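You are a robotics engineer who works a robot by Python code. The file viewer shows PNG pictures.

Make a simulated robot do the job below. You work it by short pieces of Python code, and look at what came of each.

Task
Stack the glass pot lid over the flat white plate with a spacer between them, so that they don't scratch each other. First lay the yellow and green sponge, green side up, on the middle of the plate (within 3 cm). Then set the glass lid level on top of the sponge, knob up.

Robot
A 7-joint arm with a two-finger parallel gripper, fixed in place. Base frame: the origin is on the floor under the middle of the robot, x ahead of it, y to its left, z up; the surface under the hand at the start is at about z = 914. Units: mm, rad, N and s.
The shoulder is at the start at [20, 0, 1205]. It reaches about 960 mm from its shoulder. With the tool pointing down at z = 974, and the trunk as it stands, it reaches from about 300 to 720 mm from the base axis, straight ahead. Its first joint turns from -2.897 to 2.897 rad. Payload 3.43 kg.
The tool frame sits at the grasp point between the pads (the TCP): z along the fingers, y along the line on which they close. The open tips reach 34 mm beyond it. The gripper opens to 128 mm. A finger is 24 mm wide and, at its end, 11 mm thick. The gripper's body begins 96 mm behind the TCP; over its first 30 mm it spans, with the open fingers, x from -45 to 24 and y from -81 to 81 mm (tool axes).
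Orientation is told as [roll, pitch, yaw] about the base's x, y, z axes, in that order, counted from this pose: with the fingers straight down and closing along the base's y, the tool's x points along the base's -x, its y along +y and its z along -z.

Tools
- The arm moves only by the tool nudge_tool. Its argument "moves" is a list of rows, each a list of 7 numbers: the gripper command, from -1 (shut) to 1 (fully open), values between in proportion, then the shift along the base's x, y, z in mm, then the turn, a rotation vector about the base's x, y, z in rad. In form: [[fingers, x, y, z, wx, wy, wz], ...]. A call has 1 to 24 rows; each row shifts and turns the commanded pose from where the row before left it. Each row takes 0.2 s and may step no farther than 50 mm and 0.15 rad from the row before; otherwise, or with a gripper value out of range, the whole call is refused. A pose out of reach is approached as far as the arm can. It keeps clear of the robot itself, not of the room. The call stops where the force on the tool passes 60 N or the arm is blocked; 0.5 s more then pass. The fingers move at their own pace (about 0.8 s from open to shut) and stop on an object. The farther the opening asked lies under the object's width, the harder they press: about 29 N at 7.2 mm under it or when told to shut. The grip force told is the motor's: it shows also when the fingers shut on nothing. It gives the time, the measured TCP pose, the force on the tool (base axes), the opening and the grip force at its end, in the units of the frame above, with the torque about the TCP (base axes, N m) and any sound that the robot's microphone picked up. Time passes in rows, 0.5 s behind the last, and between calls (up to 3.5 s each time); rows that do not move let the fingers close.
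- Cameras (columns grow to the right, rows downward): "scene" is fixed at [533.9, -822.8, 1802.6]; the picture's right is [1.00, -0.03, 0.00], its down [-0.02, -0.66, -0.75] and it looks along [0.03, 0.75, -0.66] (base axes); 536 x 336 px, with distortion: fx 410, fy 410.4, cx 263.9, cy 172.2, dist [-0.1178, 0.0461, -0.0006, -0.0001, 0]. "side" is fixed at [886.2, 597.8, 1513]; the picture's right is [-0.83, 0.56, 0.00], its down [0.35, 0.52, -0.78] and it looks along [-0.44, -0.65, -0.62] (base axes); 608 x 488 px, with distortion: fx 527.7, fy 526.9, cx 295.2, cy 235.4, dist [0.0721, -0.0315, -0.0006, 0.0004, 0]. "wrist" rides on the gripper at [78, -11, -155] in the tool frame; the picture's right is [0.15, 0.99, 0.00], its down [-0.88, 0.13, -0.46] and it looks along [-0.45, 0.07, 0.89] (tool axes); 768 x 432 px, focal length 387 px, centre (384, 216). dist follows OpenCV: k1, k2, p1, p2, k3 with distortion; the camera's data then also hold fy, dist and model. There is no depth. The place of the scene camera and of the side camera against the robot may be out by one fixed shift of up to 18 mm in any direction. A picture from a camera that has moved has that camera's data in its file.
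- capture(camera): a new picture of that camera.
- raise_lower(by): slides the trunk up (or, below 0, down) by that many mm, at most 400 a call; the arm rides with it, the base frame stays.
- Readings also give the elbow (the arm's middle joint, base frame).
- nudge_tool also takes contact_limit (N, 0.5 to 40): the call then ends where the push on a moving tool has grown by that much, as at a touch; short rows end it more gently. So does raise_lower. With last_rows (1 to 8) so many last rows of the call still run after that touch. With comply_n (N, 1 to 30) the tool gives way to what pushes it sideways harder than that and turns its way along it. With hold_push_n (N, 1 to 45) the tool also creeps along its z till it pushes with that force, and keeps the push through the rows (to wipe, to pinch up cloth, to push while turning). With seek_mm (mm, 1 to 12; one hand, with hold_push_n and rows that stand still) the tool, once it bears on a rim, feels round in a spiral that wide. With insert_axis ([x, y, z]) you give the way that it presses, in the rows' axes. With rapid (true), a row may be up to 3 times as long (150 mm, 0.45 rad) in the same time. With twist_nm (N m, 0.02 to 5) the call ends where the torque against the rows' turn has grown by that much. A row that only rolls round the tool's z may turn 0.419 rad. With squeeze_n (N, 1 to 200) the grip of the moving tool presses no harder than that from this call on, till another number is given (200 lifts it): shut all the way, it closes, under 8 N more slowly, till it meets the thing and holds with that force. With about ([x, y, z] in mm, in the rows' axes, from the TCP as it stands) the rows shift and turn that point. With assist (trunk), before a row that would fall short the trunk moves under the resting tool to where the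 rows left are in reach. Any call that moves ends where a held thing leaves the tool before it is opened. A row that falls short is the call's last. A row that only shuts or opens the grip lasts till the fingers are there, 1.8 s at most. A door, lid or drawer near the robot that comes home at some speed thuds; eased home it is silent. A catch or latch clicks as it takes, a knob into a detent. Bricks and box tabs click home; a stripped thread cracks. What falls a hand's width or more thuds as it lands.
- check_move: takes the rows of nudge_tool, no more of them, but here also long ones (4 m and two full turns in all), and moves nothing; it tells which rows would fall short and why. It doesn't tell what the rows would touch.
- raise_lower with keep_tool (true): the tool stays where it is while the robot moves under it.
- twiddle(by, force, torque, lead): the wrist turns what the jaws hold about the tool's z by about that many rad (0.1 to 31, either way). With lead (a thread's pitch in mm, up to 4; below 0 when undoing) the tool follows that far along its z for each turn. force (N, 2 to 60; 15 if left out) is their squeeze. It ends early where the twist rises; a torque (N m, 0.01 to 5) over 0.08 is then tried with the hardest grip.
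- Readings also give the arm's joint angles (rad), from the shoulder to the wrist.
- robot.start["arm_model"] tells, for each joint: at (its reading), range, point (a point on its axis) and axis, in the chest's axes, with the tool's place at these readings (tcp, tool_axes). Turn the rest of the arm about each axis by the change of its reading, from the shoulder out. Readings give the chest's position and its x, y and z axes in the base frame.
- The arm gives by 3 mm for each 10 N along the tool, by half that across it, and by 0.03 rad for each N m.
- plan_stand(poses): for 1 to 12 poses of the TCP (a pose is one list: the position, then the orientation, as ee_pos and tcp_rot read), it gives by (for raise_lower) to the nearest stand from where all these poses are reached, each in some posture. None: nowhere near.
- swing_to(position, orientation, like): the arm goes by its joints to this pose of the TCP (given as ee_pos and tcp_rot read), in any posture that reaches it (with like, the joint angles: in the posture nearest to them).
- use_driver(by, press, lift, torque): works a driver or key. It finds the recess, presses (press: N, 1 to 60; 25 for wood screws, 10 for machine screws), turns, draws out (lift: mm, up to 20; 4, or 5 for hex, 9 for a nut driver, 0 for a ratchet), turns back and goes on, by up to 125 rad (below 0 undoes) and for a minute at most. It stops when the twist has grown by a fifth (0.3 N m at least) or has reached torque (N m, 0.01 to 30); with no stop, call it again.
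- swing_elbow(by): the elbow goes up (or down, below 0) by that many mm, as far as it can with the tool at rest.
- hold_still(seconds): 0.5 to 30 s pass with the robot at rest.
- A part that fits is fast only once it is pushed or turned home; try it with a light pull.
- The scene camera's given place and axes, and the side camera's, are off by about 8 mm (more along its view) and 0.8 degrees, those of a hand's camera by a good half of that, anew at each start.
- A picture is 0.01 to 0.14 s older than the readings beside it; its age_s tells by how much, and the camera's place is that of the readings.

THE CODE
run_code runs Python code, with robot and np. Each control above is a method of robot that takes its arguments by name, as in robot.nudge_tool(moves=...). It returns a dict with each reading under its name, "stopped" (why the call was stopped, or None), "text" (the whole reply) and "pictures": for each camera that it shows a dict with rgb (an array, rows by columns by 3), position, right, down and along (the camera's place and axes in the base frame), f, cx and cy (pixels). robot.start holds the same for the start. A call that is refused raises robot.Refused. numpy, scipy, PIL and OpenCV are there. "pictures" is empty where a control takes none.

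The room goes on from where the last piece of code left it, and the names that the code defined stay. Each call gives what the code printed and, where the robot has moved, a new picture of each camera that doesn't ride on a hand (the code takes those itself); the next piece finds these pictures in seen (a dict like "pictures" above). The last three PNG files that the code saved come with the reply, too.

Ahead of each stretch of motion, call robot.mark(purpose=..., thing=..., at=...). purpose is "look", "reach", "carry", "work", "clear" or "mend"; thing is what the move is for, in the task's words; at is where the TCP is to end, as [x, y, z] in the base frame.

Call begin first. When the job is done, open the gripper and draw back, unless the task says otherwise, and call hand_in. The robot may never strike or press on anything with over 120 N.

Request:
begin()

```text
The code runs in /workdir/runs/start0.
clock: 0.0
ee_pos: [404.4, -43.6, 1193.8]
tcp_rot: [0.0, -0.001, 0.0]
force: [-0.8, -0.6, -0.1]
wrist_torque: [0.0, 0.01, 0.01]
grip_width: 127.8
finger_force: 0.0
joint angles: [0.18, 0.052, 0.07, 1.96, -0.003, 1.129, -0.108]
elbow: [73.9, -9.2, 1563.6]
trunk travel left (down, up): [-268.0, 56.0]
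chest position: [1.3, 0.1, 1204.4]
chest axes: [[1.0, 0.0, 0.0], [0.0, 1.0, 0.0], [0.0, 0.0, 1.0]]
at 0 s; pictures: scene, side
```

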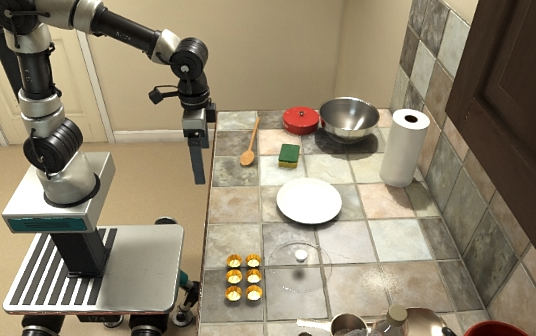

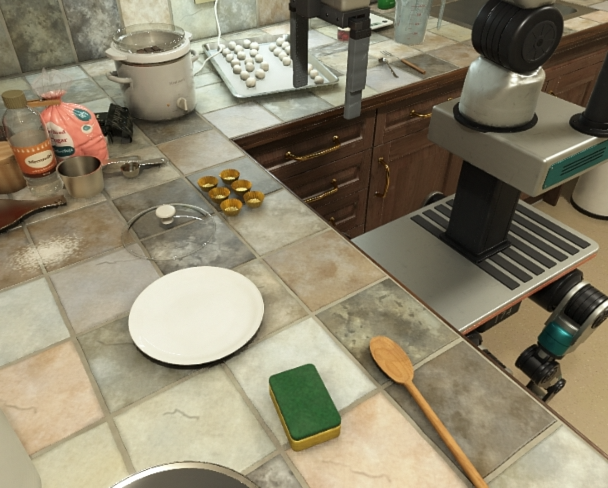

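```python
import cv2
from PIL import Image
print(robot.start.keys())
P={}
for c in ['scene','side','wrist']:
    r=robot.capture(camera=c)
    p=r['pictures'][c]; P[c]=p
    print(c,{k:v for k,v in p.items() if k!='rgb'})
Image.fromarray(P['wrist']['rgb']).save('w.png')
Image.fromarray(P['scene']['rgb']).crop((190,90,450,336)).resize((1300,1230),Image.LANCZOS).save('sc.png')
Image.fromarray(P['side']['rgb']).crop((90,160,430,488)).resize((1360,1312),Image.LANCZOS).save('si.png')
print(robot.start['arm_model'])
```

```text
dict_keys(['stopped', 'text', 'clock', 'ee_pos', 'tcp_rot', 'force', 'wrist_torque', 'grip_width', 'finger_force', 'joint angles', 'elbow', 'trunk travel left (down, up)', 'chest position', 'chest axes', 'pictures', 'arm_model'])
scene {'position': array([ 533.9, -822.8, 1802.6]), 'right': array([ 0.9994, -0.0339,  0.    ]), 'down': array([-0.0225, -0.6639, -0.7475]), 'along': array([ 0.0253,  0.7471, -0.6643]), 'f': 410.0, 'cx': 263.9, 'cy': 172.2, 'fy': 410.4, 'dist': array([-1.178e-01,  4.610e-02, -6.000e-04, -1.000e-04,  0.000e+00]), 'model': 'radial', 'age_s': 0.044}
side {'position': array([ 886.2,  597.8, 1513. ]), 'right': array([-0.83  ,  0.5578,  0.    ]), 'down': array([ 0.3478,  0.5176, -0.7817]), 'along': array([-0.436 , -0.6488, -0.6236]), 'f': 527.7, 'cx': 295.2, 'cy': 235.4, 'fy': 526.9, 'dist': array([ 0.0721, -0.0315, -0.0006,  0.0004,  0.    ]), 'model': 'radial', 'age_s': 0.038}
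wrist {'position': array([ 326.9,  -54.2, 1348.4]), 'right': array([-1.459e-01,  9.893e-01, -7.000e-04]), 'down': array([0.881 , 0.1302, 0.455 ]), 'along': array([ 0.4501,  0.0657, -0.8905]), 'f': 387.3, 'cx': 384.0, 'cy': 216.0, 'age_s': 0.049}
{'at': [0.1789, 0.05236, 0.06894, 1.95948, -0.00401, 1.12993, -0.10838], 'range': [[-2.86234, 2.86234], [-1.46608, 2.05949], [-2.56563, 2.56563], [0.03491, 2.56563], [-2.86234, 2.86234], [-2.00713, 2.00713], [-3.00197, 3.00197]], 'point': [[20.0, 0.0, -150.0], [20.0, 0.0, 0.0], [25.6, -1.0, 107.9], [74.3, -7.3, 357.6], [190.2, -20.1, 342.4], [404.2, -43.4, 240.8], [404.2, -43.4, 170.8]], 'axis': [[0.0, 0.0, -1.0], [0.178, 0.984, 0.0], [0.0515, -0.0093, 0.9986], [0.1099, 0.9939, 0.0036], [0.8991, -0.0978, -0.4267], [0.1082, 0.9941, -0.0001], [0.0, -0.0001, -1.0]], 'slides': [False, False, False, False, False, False, False], 'tcp': [404.2, -43.4, -10.2], 'tool_axes': [[-1.0, -0.0001, 0.0], [-0.0001, 1.0, -0.0001], [0.0, -0.0001, -1.0]]}
at 0 s; pictures: w.png, sc.png, si.png
```

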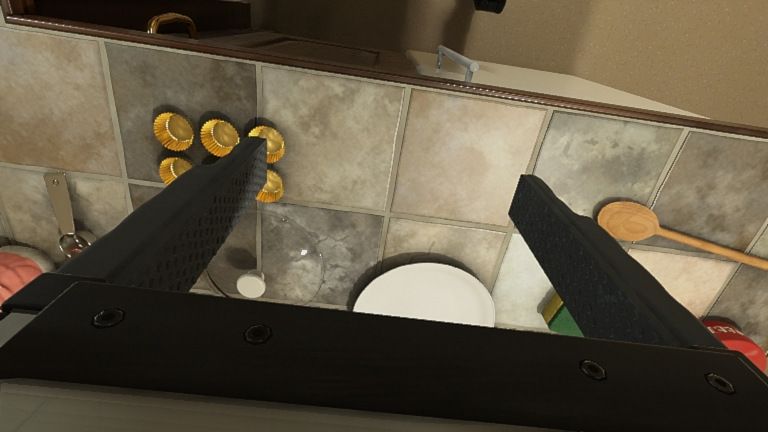

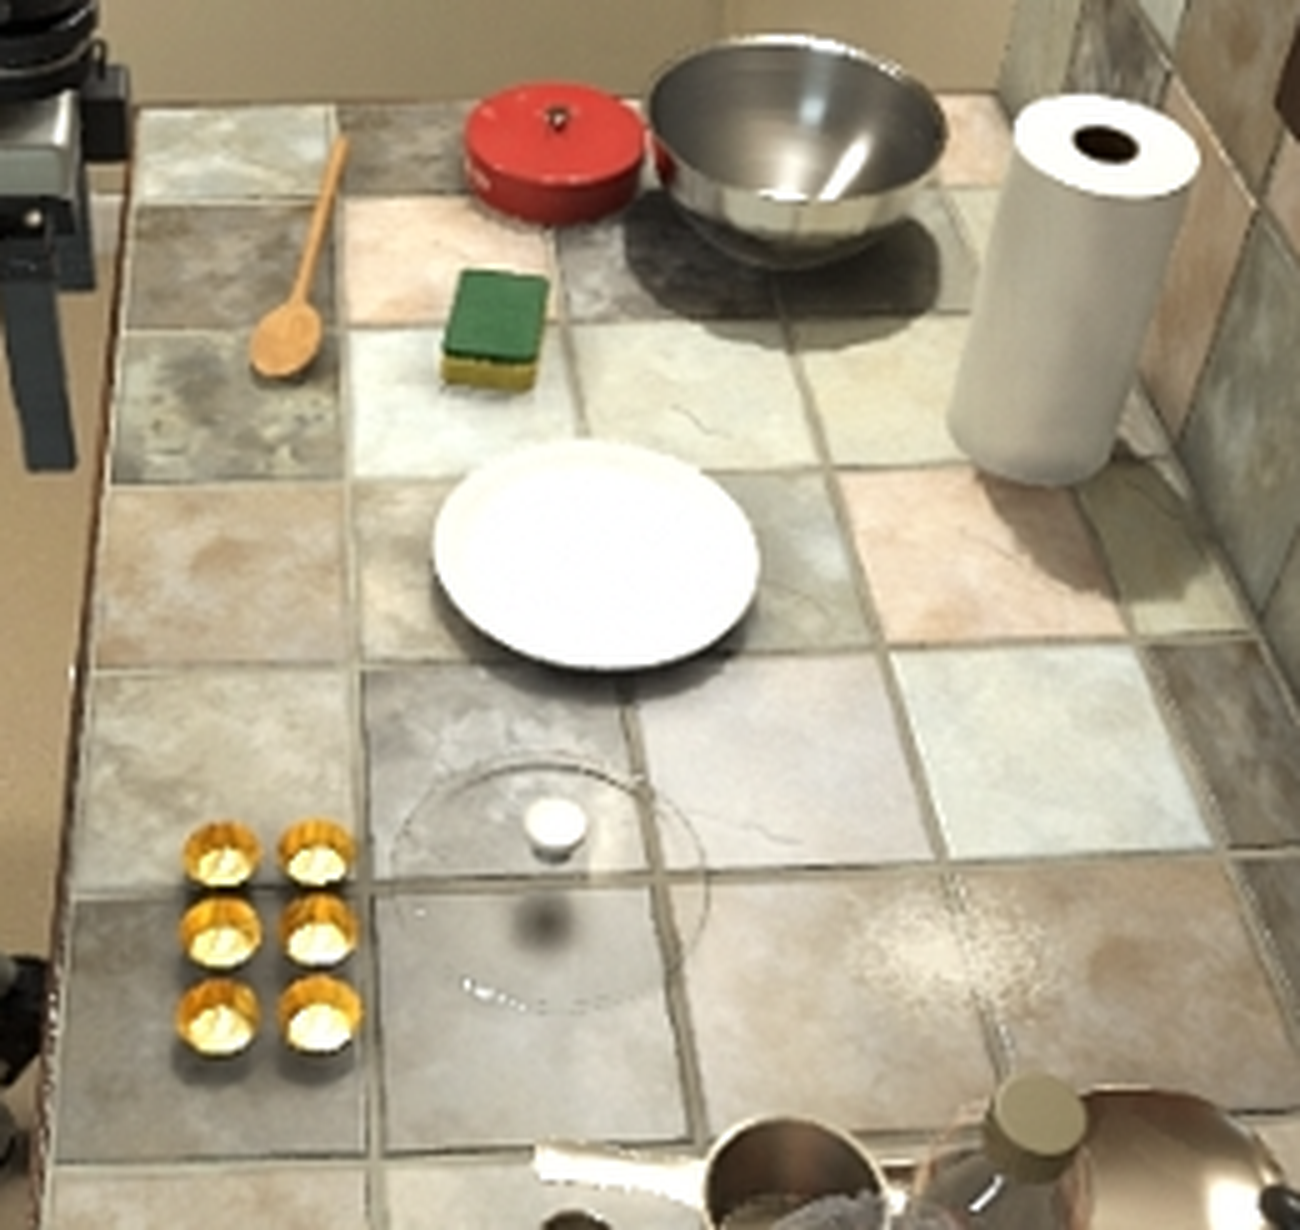

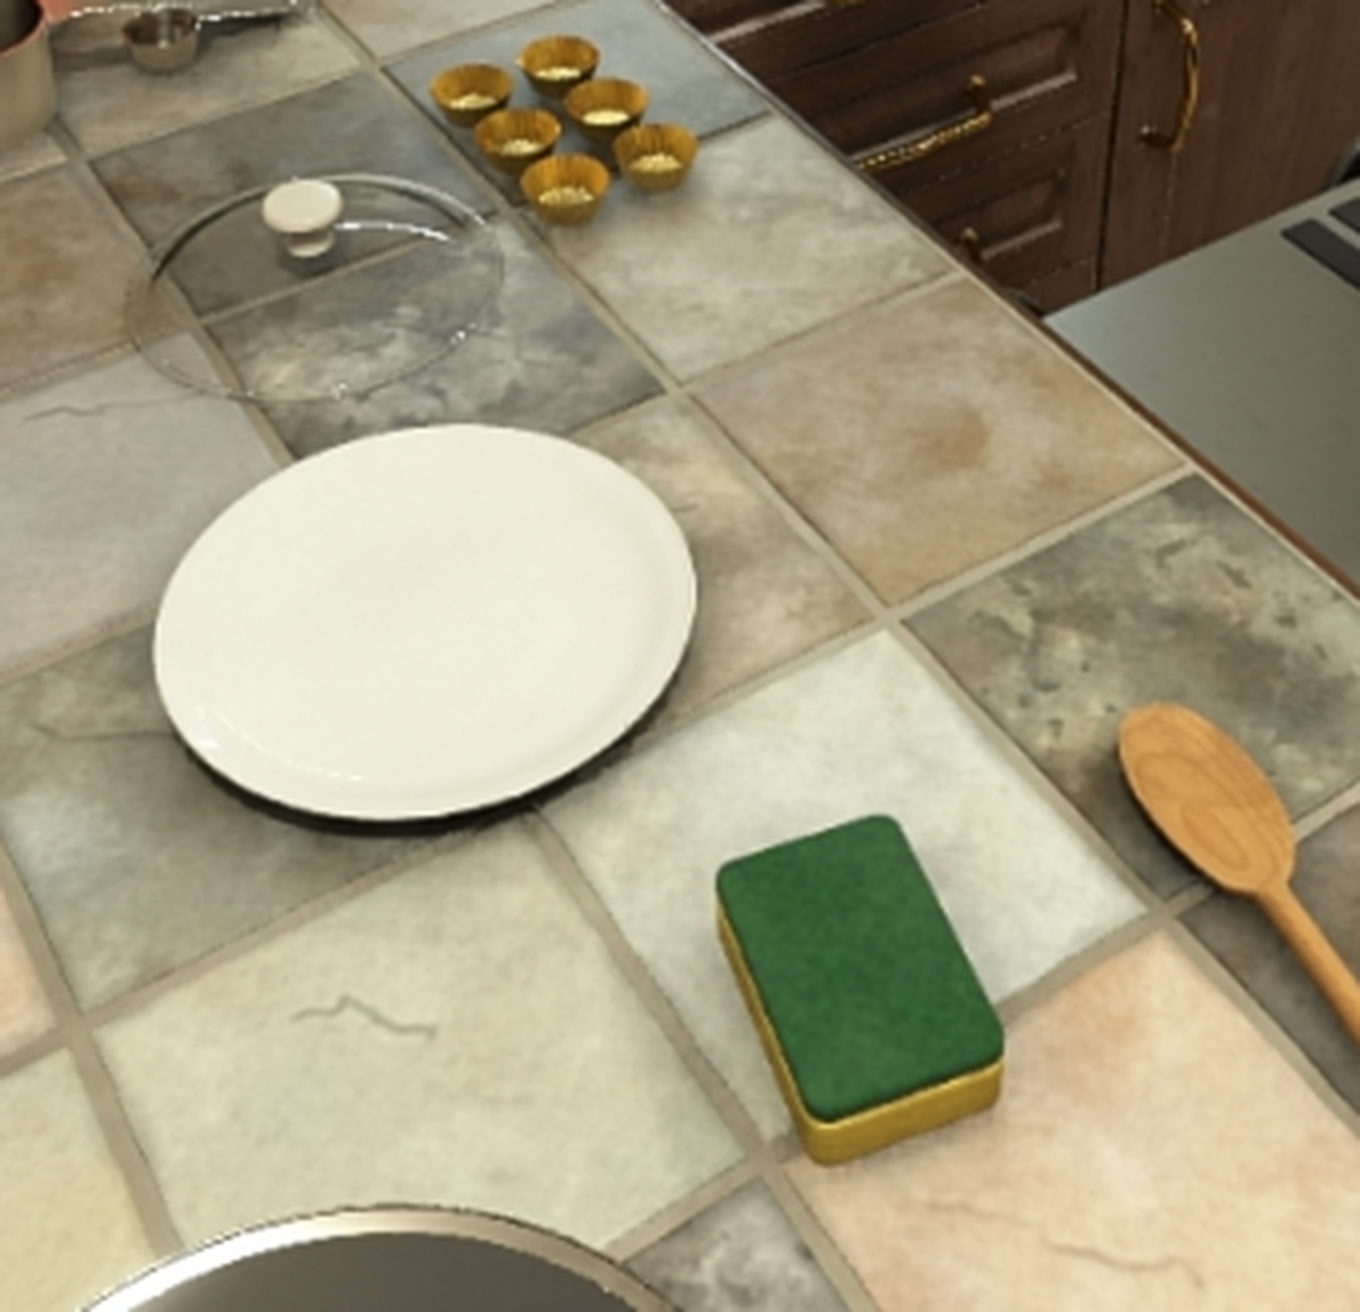

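```python
def ray(p,uv):
    K=np.array([[p['f'],0,p['cx']],[0,p.get('fy',p['f']),p['cy']],[0,0,1.]])
    d=np.array(p.get('dist',np.zeros(5)),float)
    n=cv2.undistortPoints(np.array(uv,float).reshape(-1,1,2),K,d).reshape(-1,2)
    v=n[:,:1]*p['right']+n[:,1:]*p['down']+p['along']
    return v/np.linalg.norm(v,axis=1,keepdims=True)
def onz(p,uv,z):
    v=ray(p,uv); o=np.array(p['position']); return o+v*((z-o[2])/v[:,2:])
def proj(p,X):
    X=np.array(X,float).reshape(-1,3)-p['position']
    c=np.stack([X@p['right'],X@p['down'],X@p['along']],1)
    K=np.array([[p['f'],0,p['cx']],[0,p.get('fy',p['f']),p['cy']],[0,0,1.]])
    d=np.array(p.get('dist',np.zeros(5)),float)
    return cv2.projectPoints(c,np.zeros(3),np.zeros(3),K,d)[0].reshape(-1,2)
def tri(obs):
    A=np.zeros((3,3));b=np.zeros(3);L=[]
    for p,uv in obs:
        v=ray(p,uv)[0];M=np.eye(3)-np.outer(v,v);A+=M;b+=M@p['position'];L.append((M,p['position']))
    X=np.linalg.solve(A,b)
    return X.round(1),[round(float(np.linalg.norm(M@(X-o))),1) for M,o in L]
def crop(p,box,s,name):
    im=Image.fromarray(p['rgb']).crop(box); im.resize((im.width*s,im.height*s),Image.BICUBIC).save(name)
sc=lambda X,Y:(190+(X+.5)/5-.5,90+(Y+.5)/5-.5)
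si=lambda X,Y:(90+(X+.5)/4-.5,160+(Y+.5)/4-.5)
np.set_printoptions(suppress=True,precision=1)
pts={'knob':(sc(555,823),si(302,203),(250.5,286)),
'tA':(sc(357,668),si(678,391),(387.5,213.5)),
'tB':(sc(348,481),si(889,614),(510,230)),
'tC':(sc(340,327),si(1162,914),None),
'tD':(sc(566,322),si(765,1160),None),
'tE':(sc(830,468),si(72,1035),None),
'tF':(sc(657,875),si(192,322),None),
'edgeA':(sc(92,672),si(960,271),(407,88)),
'edgeB':(sc(110,486),si(1192,467),(550,111)),
'spoon':(sc(286,341),si(1205,797),(628,221)),
's1':(sc(441,355),si(895,808),None),
's2':(sc(538,362),si(710,868),None),
's3':(sc(551,274),si(815,1126),None),
's4':(sc(462,267),si(1012,1051),None)}
for k,(a,b,c) in pts.items():
    print(k,tri([(P['scene'],a),(P['side'],b)]), onz(P['scene'],a,914),onz(P['side'],b,914), onz(P['wrist'],c,914) if c else '', tri([(P['wrist'],c),(P['side'],b)]) if c else '')
```

```text
knob (array([ 648.5, -182.1,  948.5]), [1.6, 1.6]) [[ 654.7 -156.7  914. ]] [[ 632.3 -229.4  914. ]] [[ 681.5 -189.6  914. ]] (array([ 649. , -176.8,  952.9]), [0.8, 0.8])
tA (array([548.5, -26.5, 897.5]), [4.2, 4.2]) [[552. -43. 914.]] [[553.2  -9.5 914. ]] [[542.3 -18.3 914. ]] (array([547.6, -18.1, 904.8]), [0.9, 0.9])
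tB (array([547.4, 134.1, 896.1]), [4.1, 4.1]) [[550.8 112.7 914. ]] [[553.  147.8 914. ]] [[542.8 140.7 914. ]] (array([547.7, 143.2, 906.4]), [1.5, 1.5])
tC (array([546.6, 296.4, 891.1]), [3.4, 3.4]) [[549.2 265.8 914. ]] [[555.5 307.9 914. ]]  
tD (array([707. , 295.4, 890.9]), [2.2, 2.2]) [[704.6 266.1 914. ]] [[711.5 307.  914. ]]  
tE (array([866.7, 134.9, 894. ]), [1.4, 1.4]) [[857.9 113.9 914. ]] [[868.6 149.5 914. ]]  
tF (array([ 706.5, -185. ,  903.5]), [0.5, 0.5]) [[ 705.  -192.6  914. ]] [[ 709.1 -171.4  914. ]]  
edgeA (array([393.7, -24.9, 898.5]), [4.3, 4.3]) [[400.  -41.3 914. ]] [[401.1  -9.6 914. ]] [[389.6 -20.2 914. ]] (array([391.8, -19.9, 903.3]), [0.8, 0.8])
edgeB (array([393.3, 136.8, 895.7]), [5.7, 5.7]) [[401.1 113.1 914. ]] [[401.2 150.3 914. ]] [[390.6 140.4 914. ]] (array([392.8, 143.9, 904.7]), [1.1, 1.1])
spoon (array([507.7, 272.2, 900.3]), [4.6, 4.6]) [[512.2 252.1 914. ]] [[511.1 279.9 914. ]] [[508.3 284.8 914. ]] (array([509.6, 281.9, 915.2]), [2.6, 2.6])
s1 (array([612. , 227.6, 921.3]), [4.3, 4.3]) [[616.6 233.7 914. ]] [[604.2 223.6 914. ]]  
s2 (array([677.1, 214.5, 923.4]), [2.9, 2.9]) [[681.3 224.3 914. ]] [[670.8 208.9 914. ]]  
s3 (array([697. , 310.1, 922.2]), [1.3, 1.3]) [[699.7 320.  914. ]] [[693.1 306.4 914. ]]  
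s4 (array([633.9, 322.7, 921.1]), [2.8, 2.8]) [[637.2 330.2 914. ]] [[627.9 319.9 914. ]]
at 0 s; pictures: none, as the robot has not moved
```

```python
crop(P['scene'],(165,95,235,195),10,'a.png')
crop(P['side'],(275,0,395,130),8,'b.png')
crop(P['wrist'],(180,170,580,340),4,'c.png')
for yaw in (1.36,-0.21):
    print(robot.plan_stand(poses=[[655,275,950,0,0,yaw],[655,275,1080,0,0,yaw],[670,60,960,0,0,yaw],[648,-180,970,0,0,0],[670,60,1120,0,0,0]])['text'])
```

```text
by: None
by: None
at 0 s; pictures: scene, side, a.png, b.png, c.png
```

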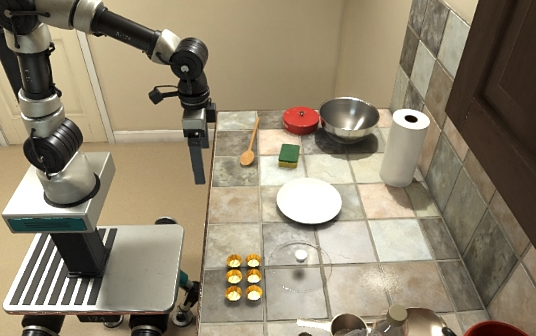

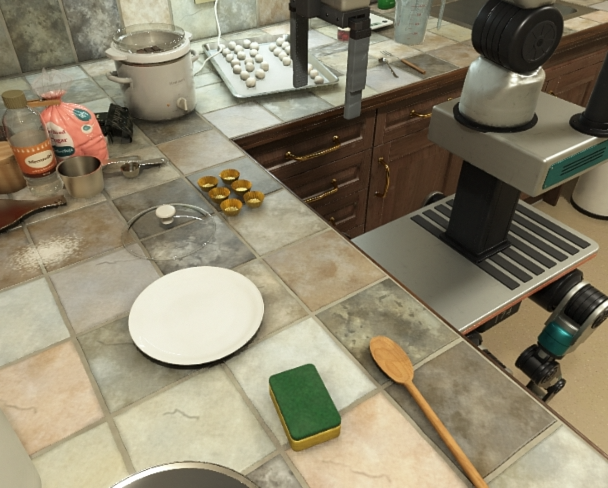

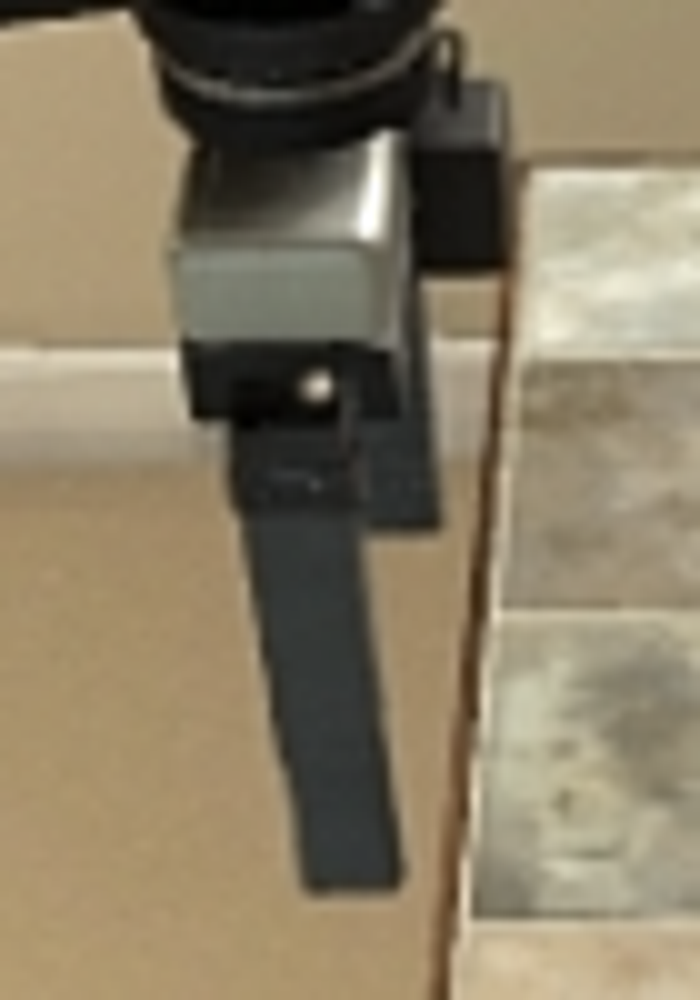

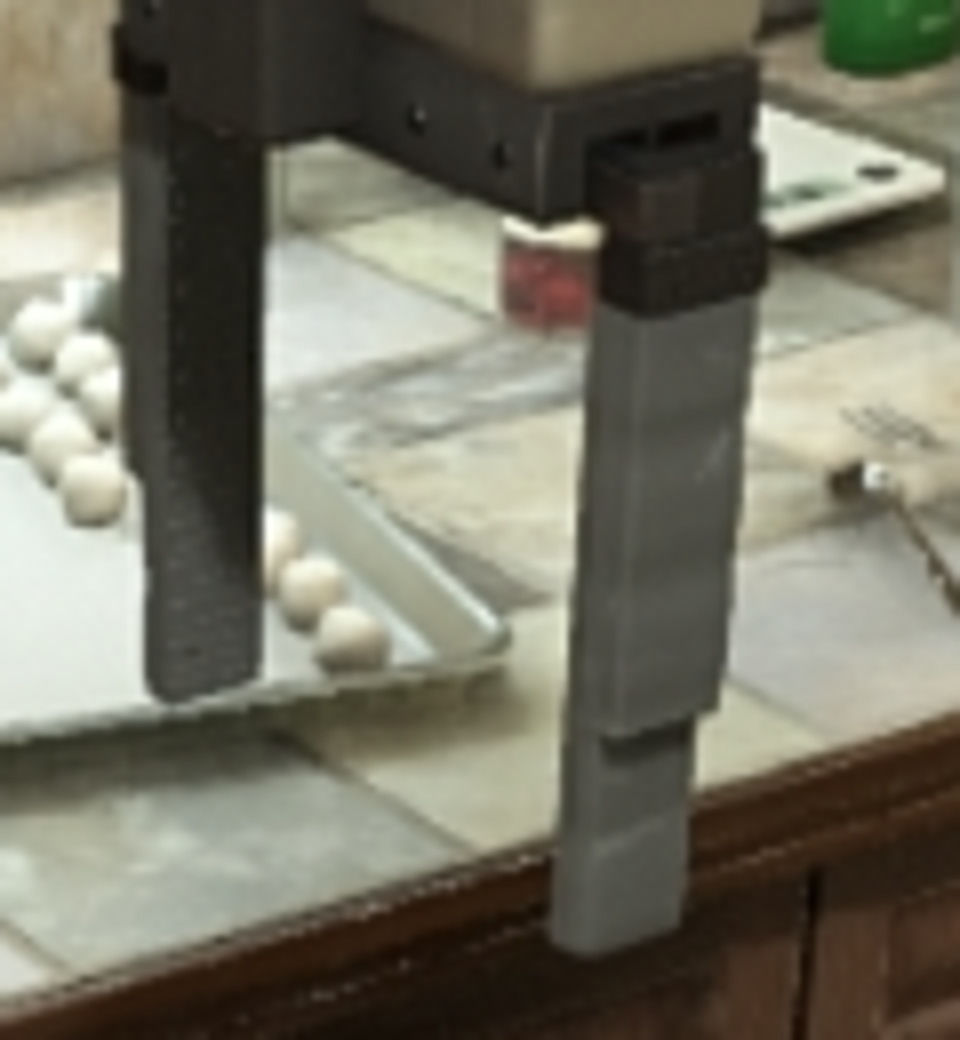

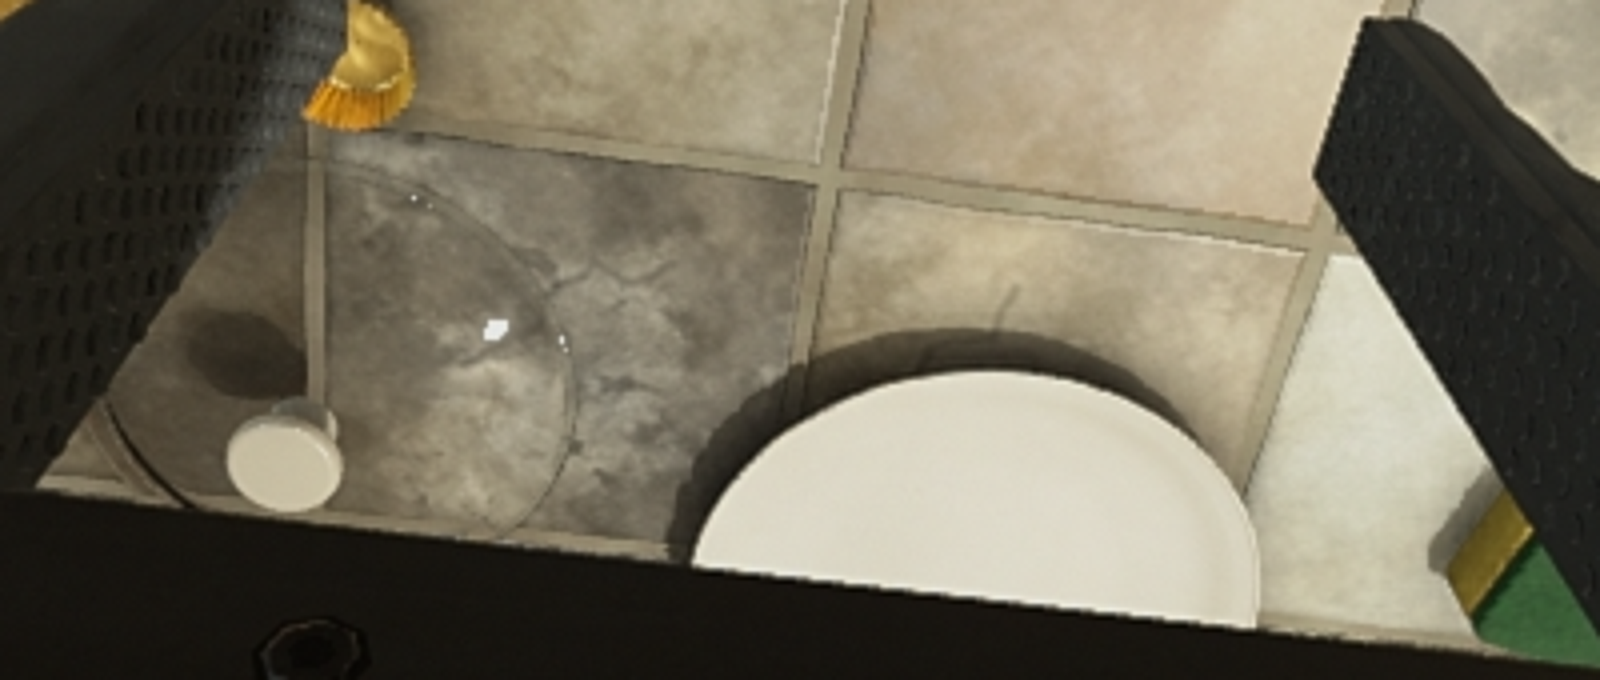

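```python
from scipy.optimize import least_squares
from scipy.spatial.transform import Rotation as Ro
R0=np.diag([-1.,1,-1])
def Rtool(rpy): return Ro.from_euler('xyz',rpy).as_matrix()@R0
def adj(p,d,Rt=None):
    q=dict(p); Rt=np.eye(3) if Rt is None else Rt
    R=Ro.from_rotvec(Rt@d[3:]).as_matrix()
    q['position']=p['position']+Rt@d[:3]
    for k in('right','down','along'): q[k]=R@p[k]
    return q
cr=lambda x0,y0,s:(lambda X,Y:(x0+(X+.5)/s-.5,y0+(Y+.5)/s-.5))
ca,cb,cc=cr(165,95,10),cr(275,0,8),cr(180,170,4)
views={'scene':(P['scene'],'scene',None),'side':(P['side'],'side',None),'w0':(P['wrist'],'wrist',Rtool(robot.start['tcp_rot']))}
T0=np.array(robot.start['ee_pos'])
OBS=[] # (kind, {view:uv})
def add(kind,**o): OBS.append((kind,o))
add('free',scene=sc(555,823),side=si(302,203),w0=cc(283,466))
add('plane',scene=sc(357,668),side=si(678,391),w0=cc(828,177))
add('plane',scene=sc(348,481),side=si(889,614),w0=cc(1320,240))
for k in ['tC','tD','tE','tF']: add('plane',scene=pts[k][0],side=pts[k][1])
add('plane',scene=sc(92,672),side=si(960,271),w0=(408,88))
add('plane',scene=sc(110,486),side=si(1192,467),w0=(550,111))
add('plane',scene=sc(374,1158),side=si(372,66),w0=(126,180))
add('plane',scene=sc(703,1145),side=si(78,160))
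add('free',scene=sc(286,341),side=si(1205,797),w0=(628,221))
KN=[('scene',T0+[0,-72,-34],ca(353,892)),('scene',T0+[11,64,-34],ca(440,531)),
    ('side',T0+[0,-64,-34],cb(213,692)),('side',T0+[0,72,-34],cb(633,944)),
    ('w0',T0+[0,64,-34],cc(1340,98))]
def bundle(zs=8):
    X0=[tri([(views[v][0],uv) for v,uv in o.items()])[0] for k,o in OBS]
    def cams(x):
        D={'scene':x[0:6].copy(),'side':x[6:12].copy(),'wrist':x[12:18]}
        D['scene'][:3]+=x[18:21];D['side'][:3]+=x[18:21]
        return {v:adj(p,D[c],Rt) for v,(p,c,Rt) in views.items()},D
    def res(x):
        C,D=cams(x); r=[x[0:3]/6,x[3:6]/.009,x[6:9]/6,x[9:12]/.009,x[12:15]/3,x[15:18]/.005,x[18:21]/9,[(x[21]-914)/zs]]
        X=x[22:].reshape(-1,3)
        for (k,o),Xi in zip(OBS,X):
            if k=='plane': r.append([(Xi[2]-x[21])/.5])
            for v,uv in o.items(): r.append((proj(C[v],Xi)[0]-uv)/.6)
        for v,Xk,uv in KN: r.append((proj(C[v],Xk)[0]-uv)/(.8 if v in('scene','side') else 2))
        return np.concatenate(r)
    s=least_squares(res,np.r_[np.zeros(21),914,np.ravel(X0)],x_scale='jac')
    C,D=cams(s.x); cov=np.linalg.inv(s.jac.T@s.jac)
    print('cost',s.cost,'z',s.x[21],'+-',cov[21,21]**.5)
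    for k,d in D.items(): print(k,d[:3],np.degrees(d[3:]).round(2).tolist())
    return C,D,s.x[22:].reshape(-1,3),s.x[21]
C,D,X,Z0=bundle()
print(X)
for k in ['s1','s2','s3','s4']: print(k,tri([(C['scene'],pts[k][0]),(C['side'],pts[k][1])]))
for v,Xk,uv in KN: print(v,proj(C[v],Xk)[0]-uv)
```

```text
cost 11.651871872956148 z 914.9314257820278 +- 1.8481646412411827
scene [-4.3 -9.1  7.3] [0.73, 0.05, -0.16]
side [ -6.4 -13.    0.9] [-0.0, 0.04, 0.18]
wrist [-5.1 -4.2  2.1] [0.03, -0.12, 0.13]
[[ 647.4 -179.5  961.5]
 [ 548.1  -24.4  914.8]
 [ 547.6  133.9  915. ]
 [ 549.1  293.6  914.9]
 [ 705.6  293.4  914.9]
 [ 863.1  136.2  914.9]
 [ 704.7 -182.9  915.2]
 [ 395.2  -24.1  914.9]
 [ 396.3  134.9  914.9]
 [ 547.9 -339.5  914.9]
 [ 704.8 -338.7  914.8]
 [ 510.3  270.5  923.8]]
s1 (array([612.6, 226.8, 942.7]), [1.2, 1.2])
s2 (array([676.6, 214.3, 944.7]), [0.9, 0.9])
s3 (array([696.4, 308. , 946. ]), [0.6, 0.6])
s4 (array([634.5, 320. , 945. ]), [0.2, 0.2])
scene [ 0.2 -0.5]
scene [-0.1  0.2]
side [0.5 0.4]
side [-0.5 -0.2]
w0 [-1.6  0.4]
at 0 s; pictures: none, as the robot has not moved
```

```python
from scipy import ndimage as ni
def edge_radial(p,c,r,z,sign,n=72,w=9,feat=None):
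    g=(p['rgb'].astype(float).mean(2) if feat is None else feat); out=[]
    for a in np.linspace(0,2*np.pi,n,endpoint=False):
        rr=np.linspace(r-w,r+w,73); X=np.c_[c[0]+rr*np.cos(a),c[1]+rr*np.sin(a),rr*0+z]
        uv=proj(p,X); v=ni.map_coordinates(g,[uv[:,1],uv[:,0]],order=3,mode='nearest')
        d=sign*ni.gaussian_filter1d(v,3,order=1); i=d.argmax(); out.append(uv[i])
    return np.array(out)
def fitcirc(obs,x0,fixz=None):
    def res(x):
        z=x[2] if fixz is None else fixz
        return np.concatenate([np.linalg.norm(onz(p,uv,z)[:,:2]-x[:2],axis=1)-x[3] for p,uv in obs])
    s=least_squares(res,x0,loss='cauchy',f_scale=.8); return s.x,np.median(abs(s.fun))
x=np.array([665,50,930,94.])
print(onz(C['side'],[si(155,650),si(697,590),si(455,424),si(390,821)],930))
print(onz(C['scene'],[sc(433,550),sc(760,560),sc(590,438),sc(605,668)],930))
x,_=fitcirc([(C['side'],[si(155,650),si(697,590),si(455,424),si(390,821)]),(C['scene'],[sc(433,550),sc(760,560),sc(590,438),sc(605,668)])],x)
for it in range(2):
    obs=[(C[v],edge_radial(C[v],x[:2],x[3],x[2],-1,w=6)) for v in('scene','side')]
    x,e=fitcirc(obs,x); print('plate',x,e)
PL=x.copy()
lo=[(C['side'],[si(*q) for q in [(125,310),(150,362),(215,395),(270,402),(350,392),(440,355),(490,305),(504,260),(470,205),(400,177),(345,172),(240,186),(170,226)]]),
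    (C['scene'],[sc(*q) for q in [(391,880),(410,820),(470,767),(545,750),(630,775),(690,830),(710,890),(680,965),(570,1013),(500,1005)]]),
    (C['w0'],[cc(*q) for q in [(330,163),(420,188),(500,240),(560,320),(578,400),(560,475),(510,535),(85,420),(125,490)]])]
print('lid',fitcirc(lo,[647,-180,918,85]))
print('knob w',np.linalg.norm(np.diff(onz(C['side'],[si(262,207),si(342,200)],959),axis=0)),np.linalg.norm(np.diff(onz(C['w0'],[cc(227,460),cc(342,465)],959),axis=0)))
for v in('side','scene'):
    im=C[v]['rgb'].astype(float); m=(im[...,1]>im[...,0]*1.25)&(im[...,1]>im[...,2]*1.15)
    l,_=ni.label(m); u=proj(C[v],[655,267,944])[0].round().astype(int); m=l==l[u[1],u[0]]
    yy,xx=np.nonzero(m); Q=onz(C[v],np.c_[xx,yy],943)[:,:2]
    print(v,Q.mean(0),cv2.minAreaRect(Q.astype(np.float32)))
ims=[robot.capture(camera='side')['pictures']['side']['rgb'].astype(float) for i in range(6)]
av={'rgb':np.mean(ims,0).round().astype(np.uint8)}
crop(av,(115,190,225,270),12,'a.png')
```

```text
[[788.7   9.9 930. ]
 [609.1  94.5 930. ]
 [643.6 -41.7 930. ]
 [750.1 128.4 930. ]]
[[598.4  54.7 930. ]
 [796.7  38.  930. ]
 [706.1 153.3 930. ]
 [691.6 -45.4 930. ]]
plate [697.1  48.2 934.9  98.9] 0.2804016992365561
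plate [697.1  48.2 934.9  98.9] 0.2659968518417628
lid (array([ 647.4, -180.2,  918.3,   84.9]), np.float64(0.5488379371970211))
knob w 34.8089094834558 35.37973967235948
side [655.7 268.9] ((654.6084594726562, 266.5990905761719), (94.79925537109375, 63.60075378417969), 77.45197296142578)
scene [653.7 264.9] ((654.2614135742188, 265.9695739746094), (91.99636840820312, 58.91170883178711), 76.62897491455078)
at 0 s; pictures: a.png
```

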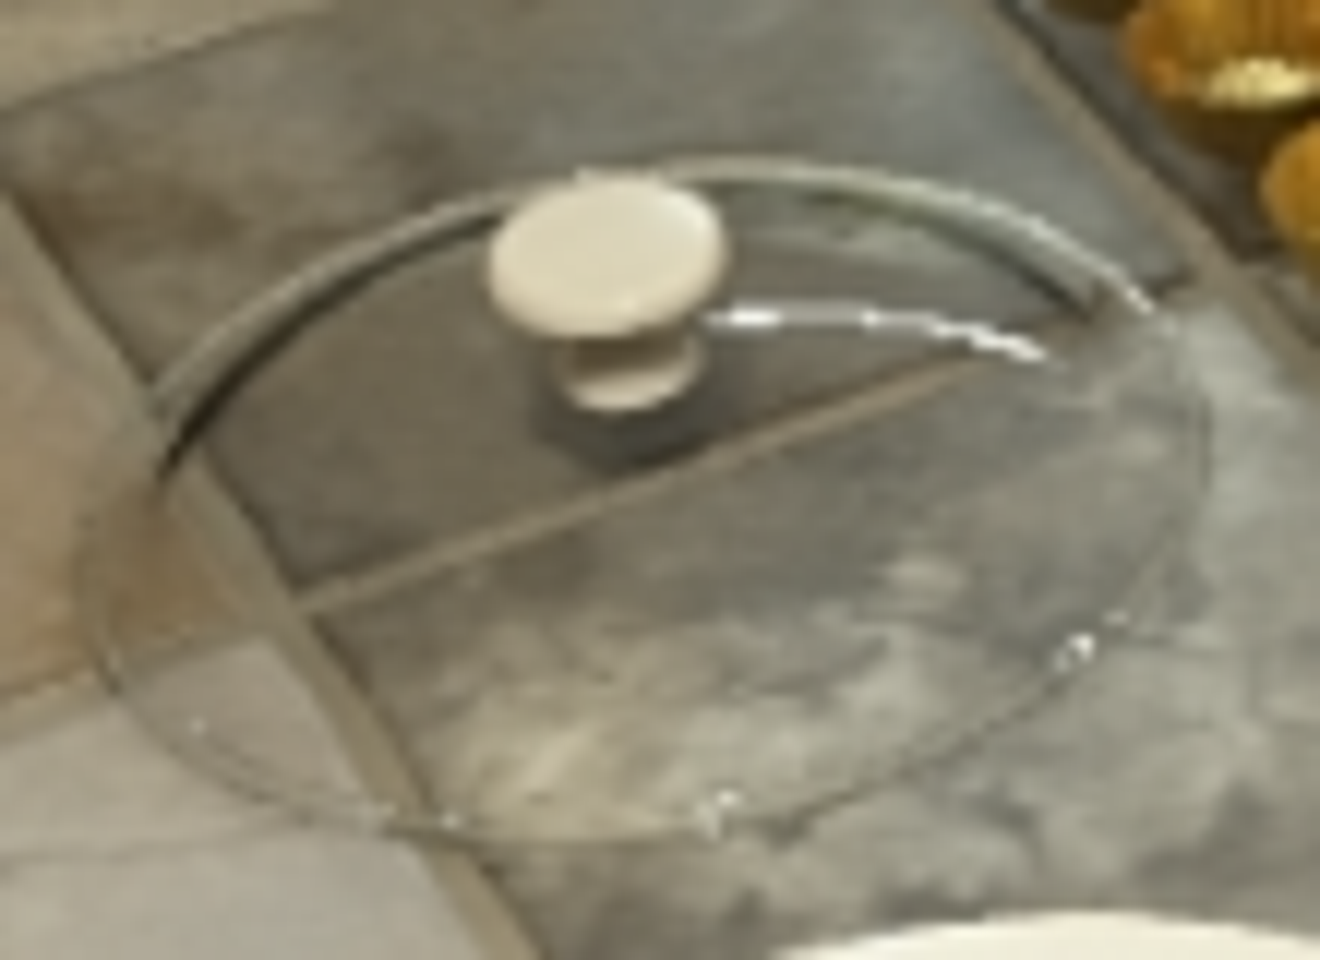

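```python
for pose in [[654.5,266.5,955,0,0,1.35],[654.5,266.5,955,0,0,-.22],[654.5,266.5,1020,0,0,-.22],[697,48,960,0,0,-.22],[697,48,1020,0,0,-.22],[697,48,1060,0,0,0],[647,-180,980,0,0,0],[654.5,266.5,955,0,-.15,-.22],[654.5,266.5,1030,0,-.15,-.22]]:
    print(pose,robot.plan_stand(poses=[pose])['text'])
for yaw in (1.35,-.22):
    rows=[[1,*(np.array([654.5,266.5,1020])-T0),0,0,yaw],[1,0,0,-65,0,0,0],[1,0,0,55,0,0,0],[1,42.5,-218,0,0,0,0],[1,0,0,-50,0,0,0],[1,0,0,90,0,0,0]]
    print(robot.check_move(moves=rows)['text'])
```

```text
[654.5, 266.5, 955, 0, 0, 1.35] by: None
[654.5, 266.5, 955, 0, 0, -0.22] by: None
[654.5, 266.5, 1020, 0, 0, -0.22] by: None
[697, 48, 960, 0, 0, -0.22] by: None
[697, 48, 1020, 0, 0, -0.22] by: None
[697, 48, 1060, 0, 0, 0] by: None
[647, -180, 980, 0, 0, 0] by: 0.0
[654.5, 266.5, 955, 0, -0.15, -0.22] by: 0.0
[654.5, 266.5, 1030, 0, -0.15, -0.22] by: 0.0
every row is in reach
every row is in reach
at 0 s; pictures: scene, side
```

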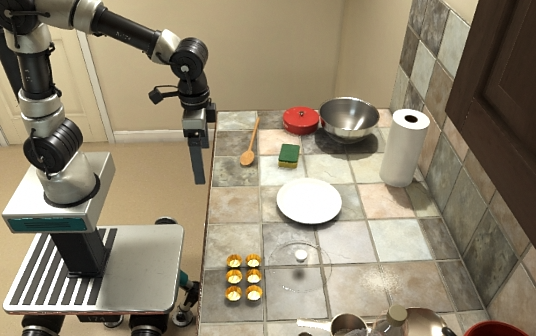

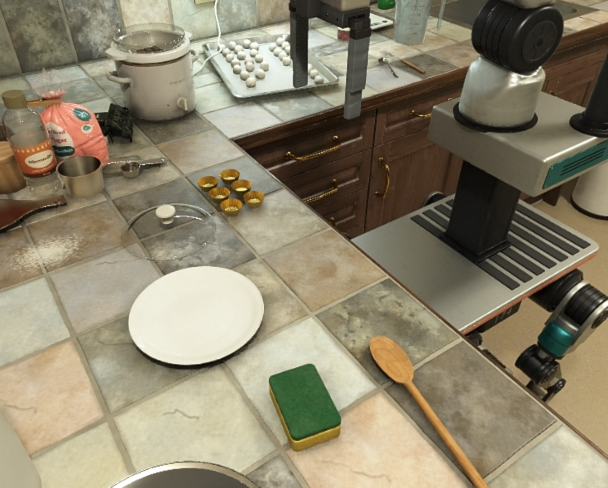

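```python
from scipy.interpolate import BPoly
S=dict(robot.start)
def go(rows,**k):
    global S
    S=robot.nudge_tool(moves=[list(map(float,r)) for r in rows],**k); print(S['text']); return S
def path(ctrl,rpy,g,n,g0=None,rot_end=1.):
    p0=np.array(S['ee_pos']); B=BPoly(np.array([p0]+[np.array(c,float) for c in ctrl])[:,None,:],[0,1])
    u=np.linspace(0,1,400); Q=B(u); L=np.r_[0,np.cumsum(np.linalg.norm(np.diff(Q,axis=0),axis=1))]
    t=np.linspace(0,1,n+1); s=t*t*(3-2*t); W=B(np.interp(s*L[-1],L,u))
    rv=Ro.from_matrix(Rtool(rpy)@Rtool(S['tcp_rot']).T).as_rotvec() if rpy is not None else np.zeros(3)
    tr=np.clip(t/rot_end,0,1); sr=tr*tr*(3-2*tr)
    return [[g if g0 is None else g0+(g-g0)*sr[i+1],*(W[i+1]-W[i]),*(rv*(sr[i+1]-sr[i]))] for i in range(n)]
gw=lambda w:w/64-1
def wshot(name):
    r=robot.capture(camera='wrist'); p=r['pictures']['wrist']; views[name]=(p,'wrist',Rtool(S['tcp_rot']))
    C[name]=adj(p,D['wrist'],views[name][2]); return C[name]
RS=[0,-.17,-.222]; zs=Rtool(RS)[:,2]
GS=np.array([654.5,266.5,924])-34*zs
pre=GS-85*zs
robot.mark(purpose='reach',thing='yellow and green sponge',at=GS.tolist())
rows=path([pre-110*zs,pre],RS,1,15,rot_end=.85)
print(np.linalg.norm(np.array(rows)[:,1:4],axis=1).max(),robot.check_move(moves=np.array(rows).tolist())['text'])
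go(rows)
w=wshot('w1'); crop(w,(0,0,768,432),2,'w.png')
```

```text
43.96972840613599 every row is in reach
clock: 3.5
ee_pos: [634.1, 271.5, 1040.8]
tcp_rot: [-0.001, -0.171, -0.221]
force: [0.6, 0.3, 0.8]
wrist_torque: [0.02, 0.02, 0.0]
grip_width: 127.8
finger_force: 0.2
joint angles: [-0.393, 0.904, 0.122, 1.094, -0.241, 1.026, 0.798]
elbow: [301.9, 119.9, 1395.8]
joints allow a turn about the tool's z of: [2.618, -4.189]
trunk travel left (down, up): [-268.0, 56.0]
chest position: [1.2, 0.1, 1204.4]
chest axes: [[1.0, 0.0, 0.0001], [0.0, 1.0, 0.0001], [-0.0001, -0.0001, 1.0]]
at 4 s; pictures: scene, side, w.png
```

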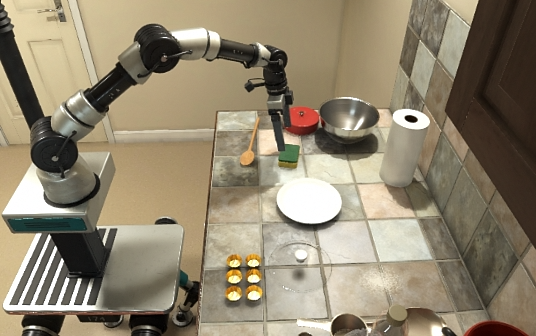

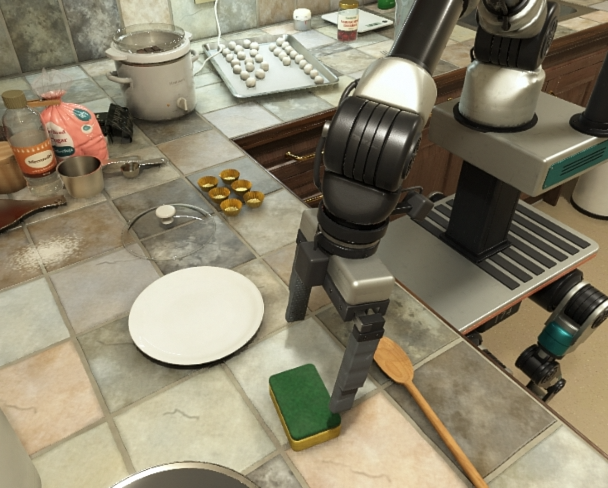

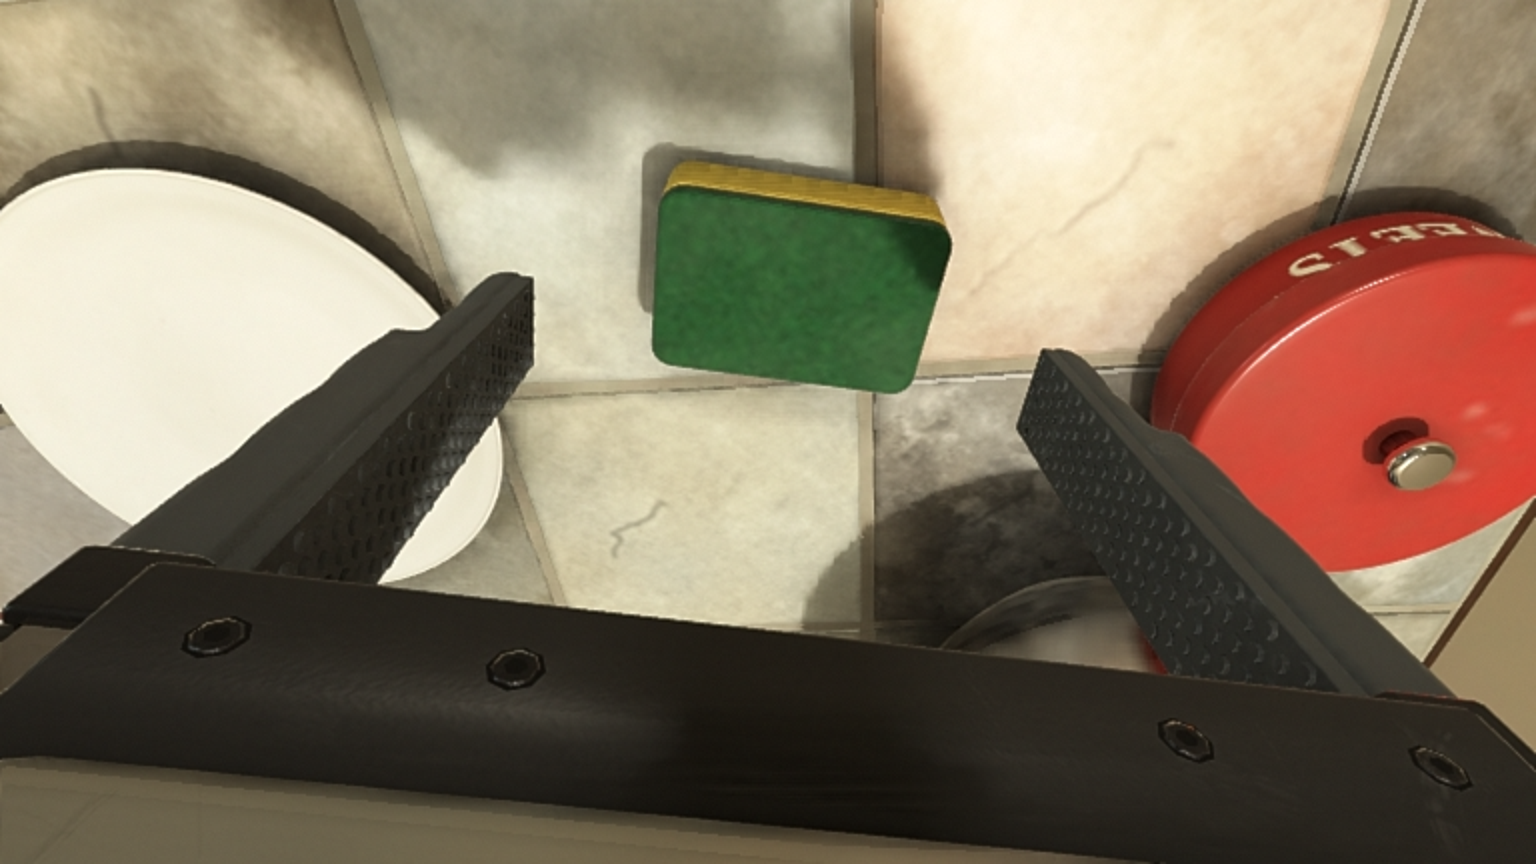

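```python
c2=cr(0,0,2)
def green(p,at,z):
    im=p['rgb'].astype(float); m=(im[...,1]>im[...,0]*1.25)&(im[...,1]>im[...,2]*1.15)
    l,_=ni.label(m); u=proj(p,at)[0].round().astype(int); m=l==l[u[1],u[0]]
    yy,xx=np.nonzero(m); Q=onz(p,np.c_[xx,yy],z)[:,:2]
    return cv2.minAreaRect(Q.astype(np.float32))
print(green(C['w1'],[655,267,944],943))
print(onz(C['w1'],[c2(866,384)],915))
T1=np.array(S['ee_pos']);R1=Rtool(S['tcp_rot'])
for v,box,s in(('side',(270,280,380,430),8),('scene',(255,115,315,175),12)):
    im=np.array(Image.fromarray(seen[v]['rgb']).crop(box).resize(((box[2]-box[0])*s,(box[3]-box[1])*s),Image.BICUBIC))
    for y in(-72,-64,64,72):
        for x in(-11,11):
            u=(proj(C[v],T1+R1@[x,y,34])[0]-box[:2]+.5)*s; cv2.circle(im,tuple(int(a) for a in u),4,(255,0,0),-1)
    Image.fromarray(im).save(v+'.png')
```

```text
((658.30712890625, 270.54364013671875), (94.51289367675781, 65.2433853149414), 77.22087860107422)
[[713.2 296.6 915. ]]
at 4 s; pictures: side.png, scene.png
```

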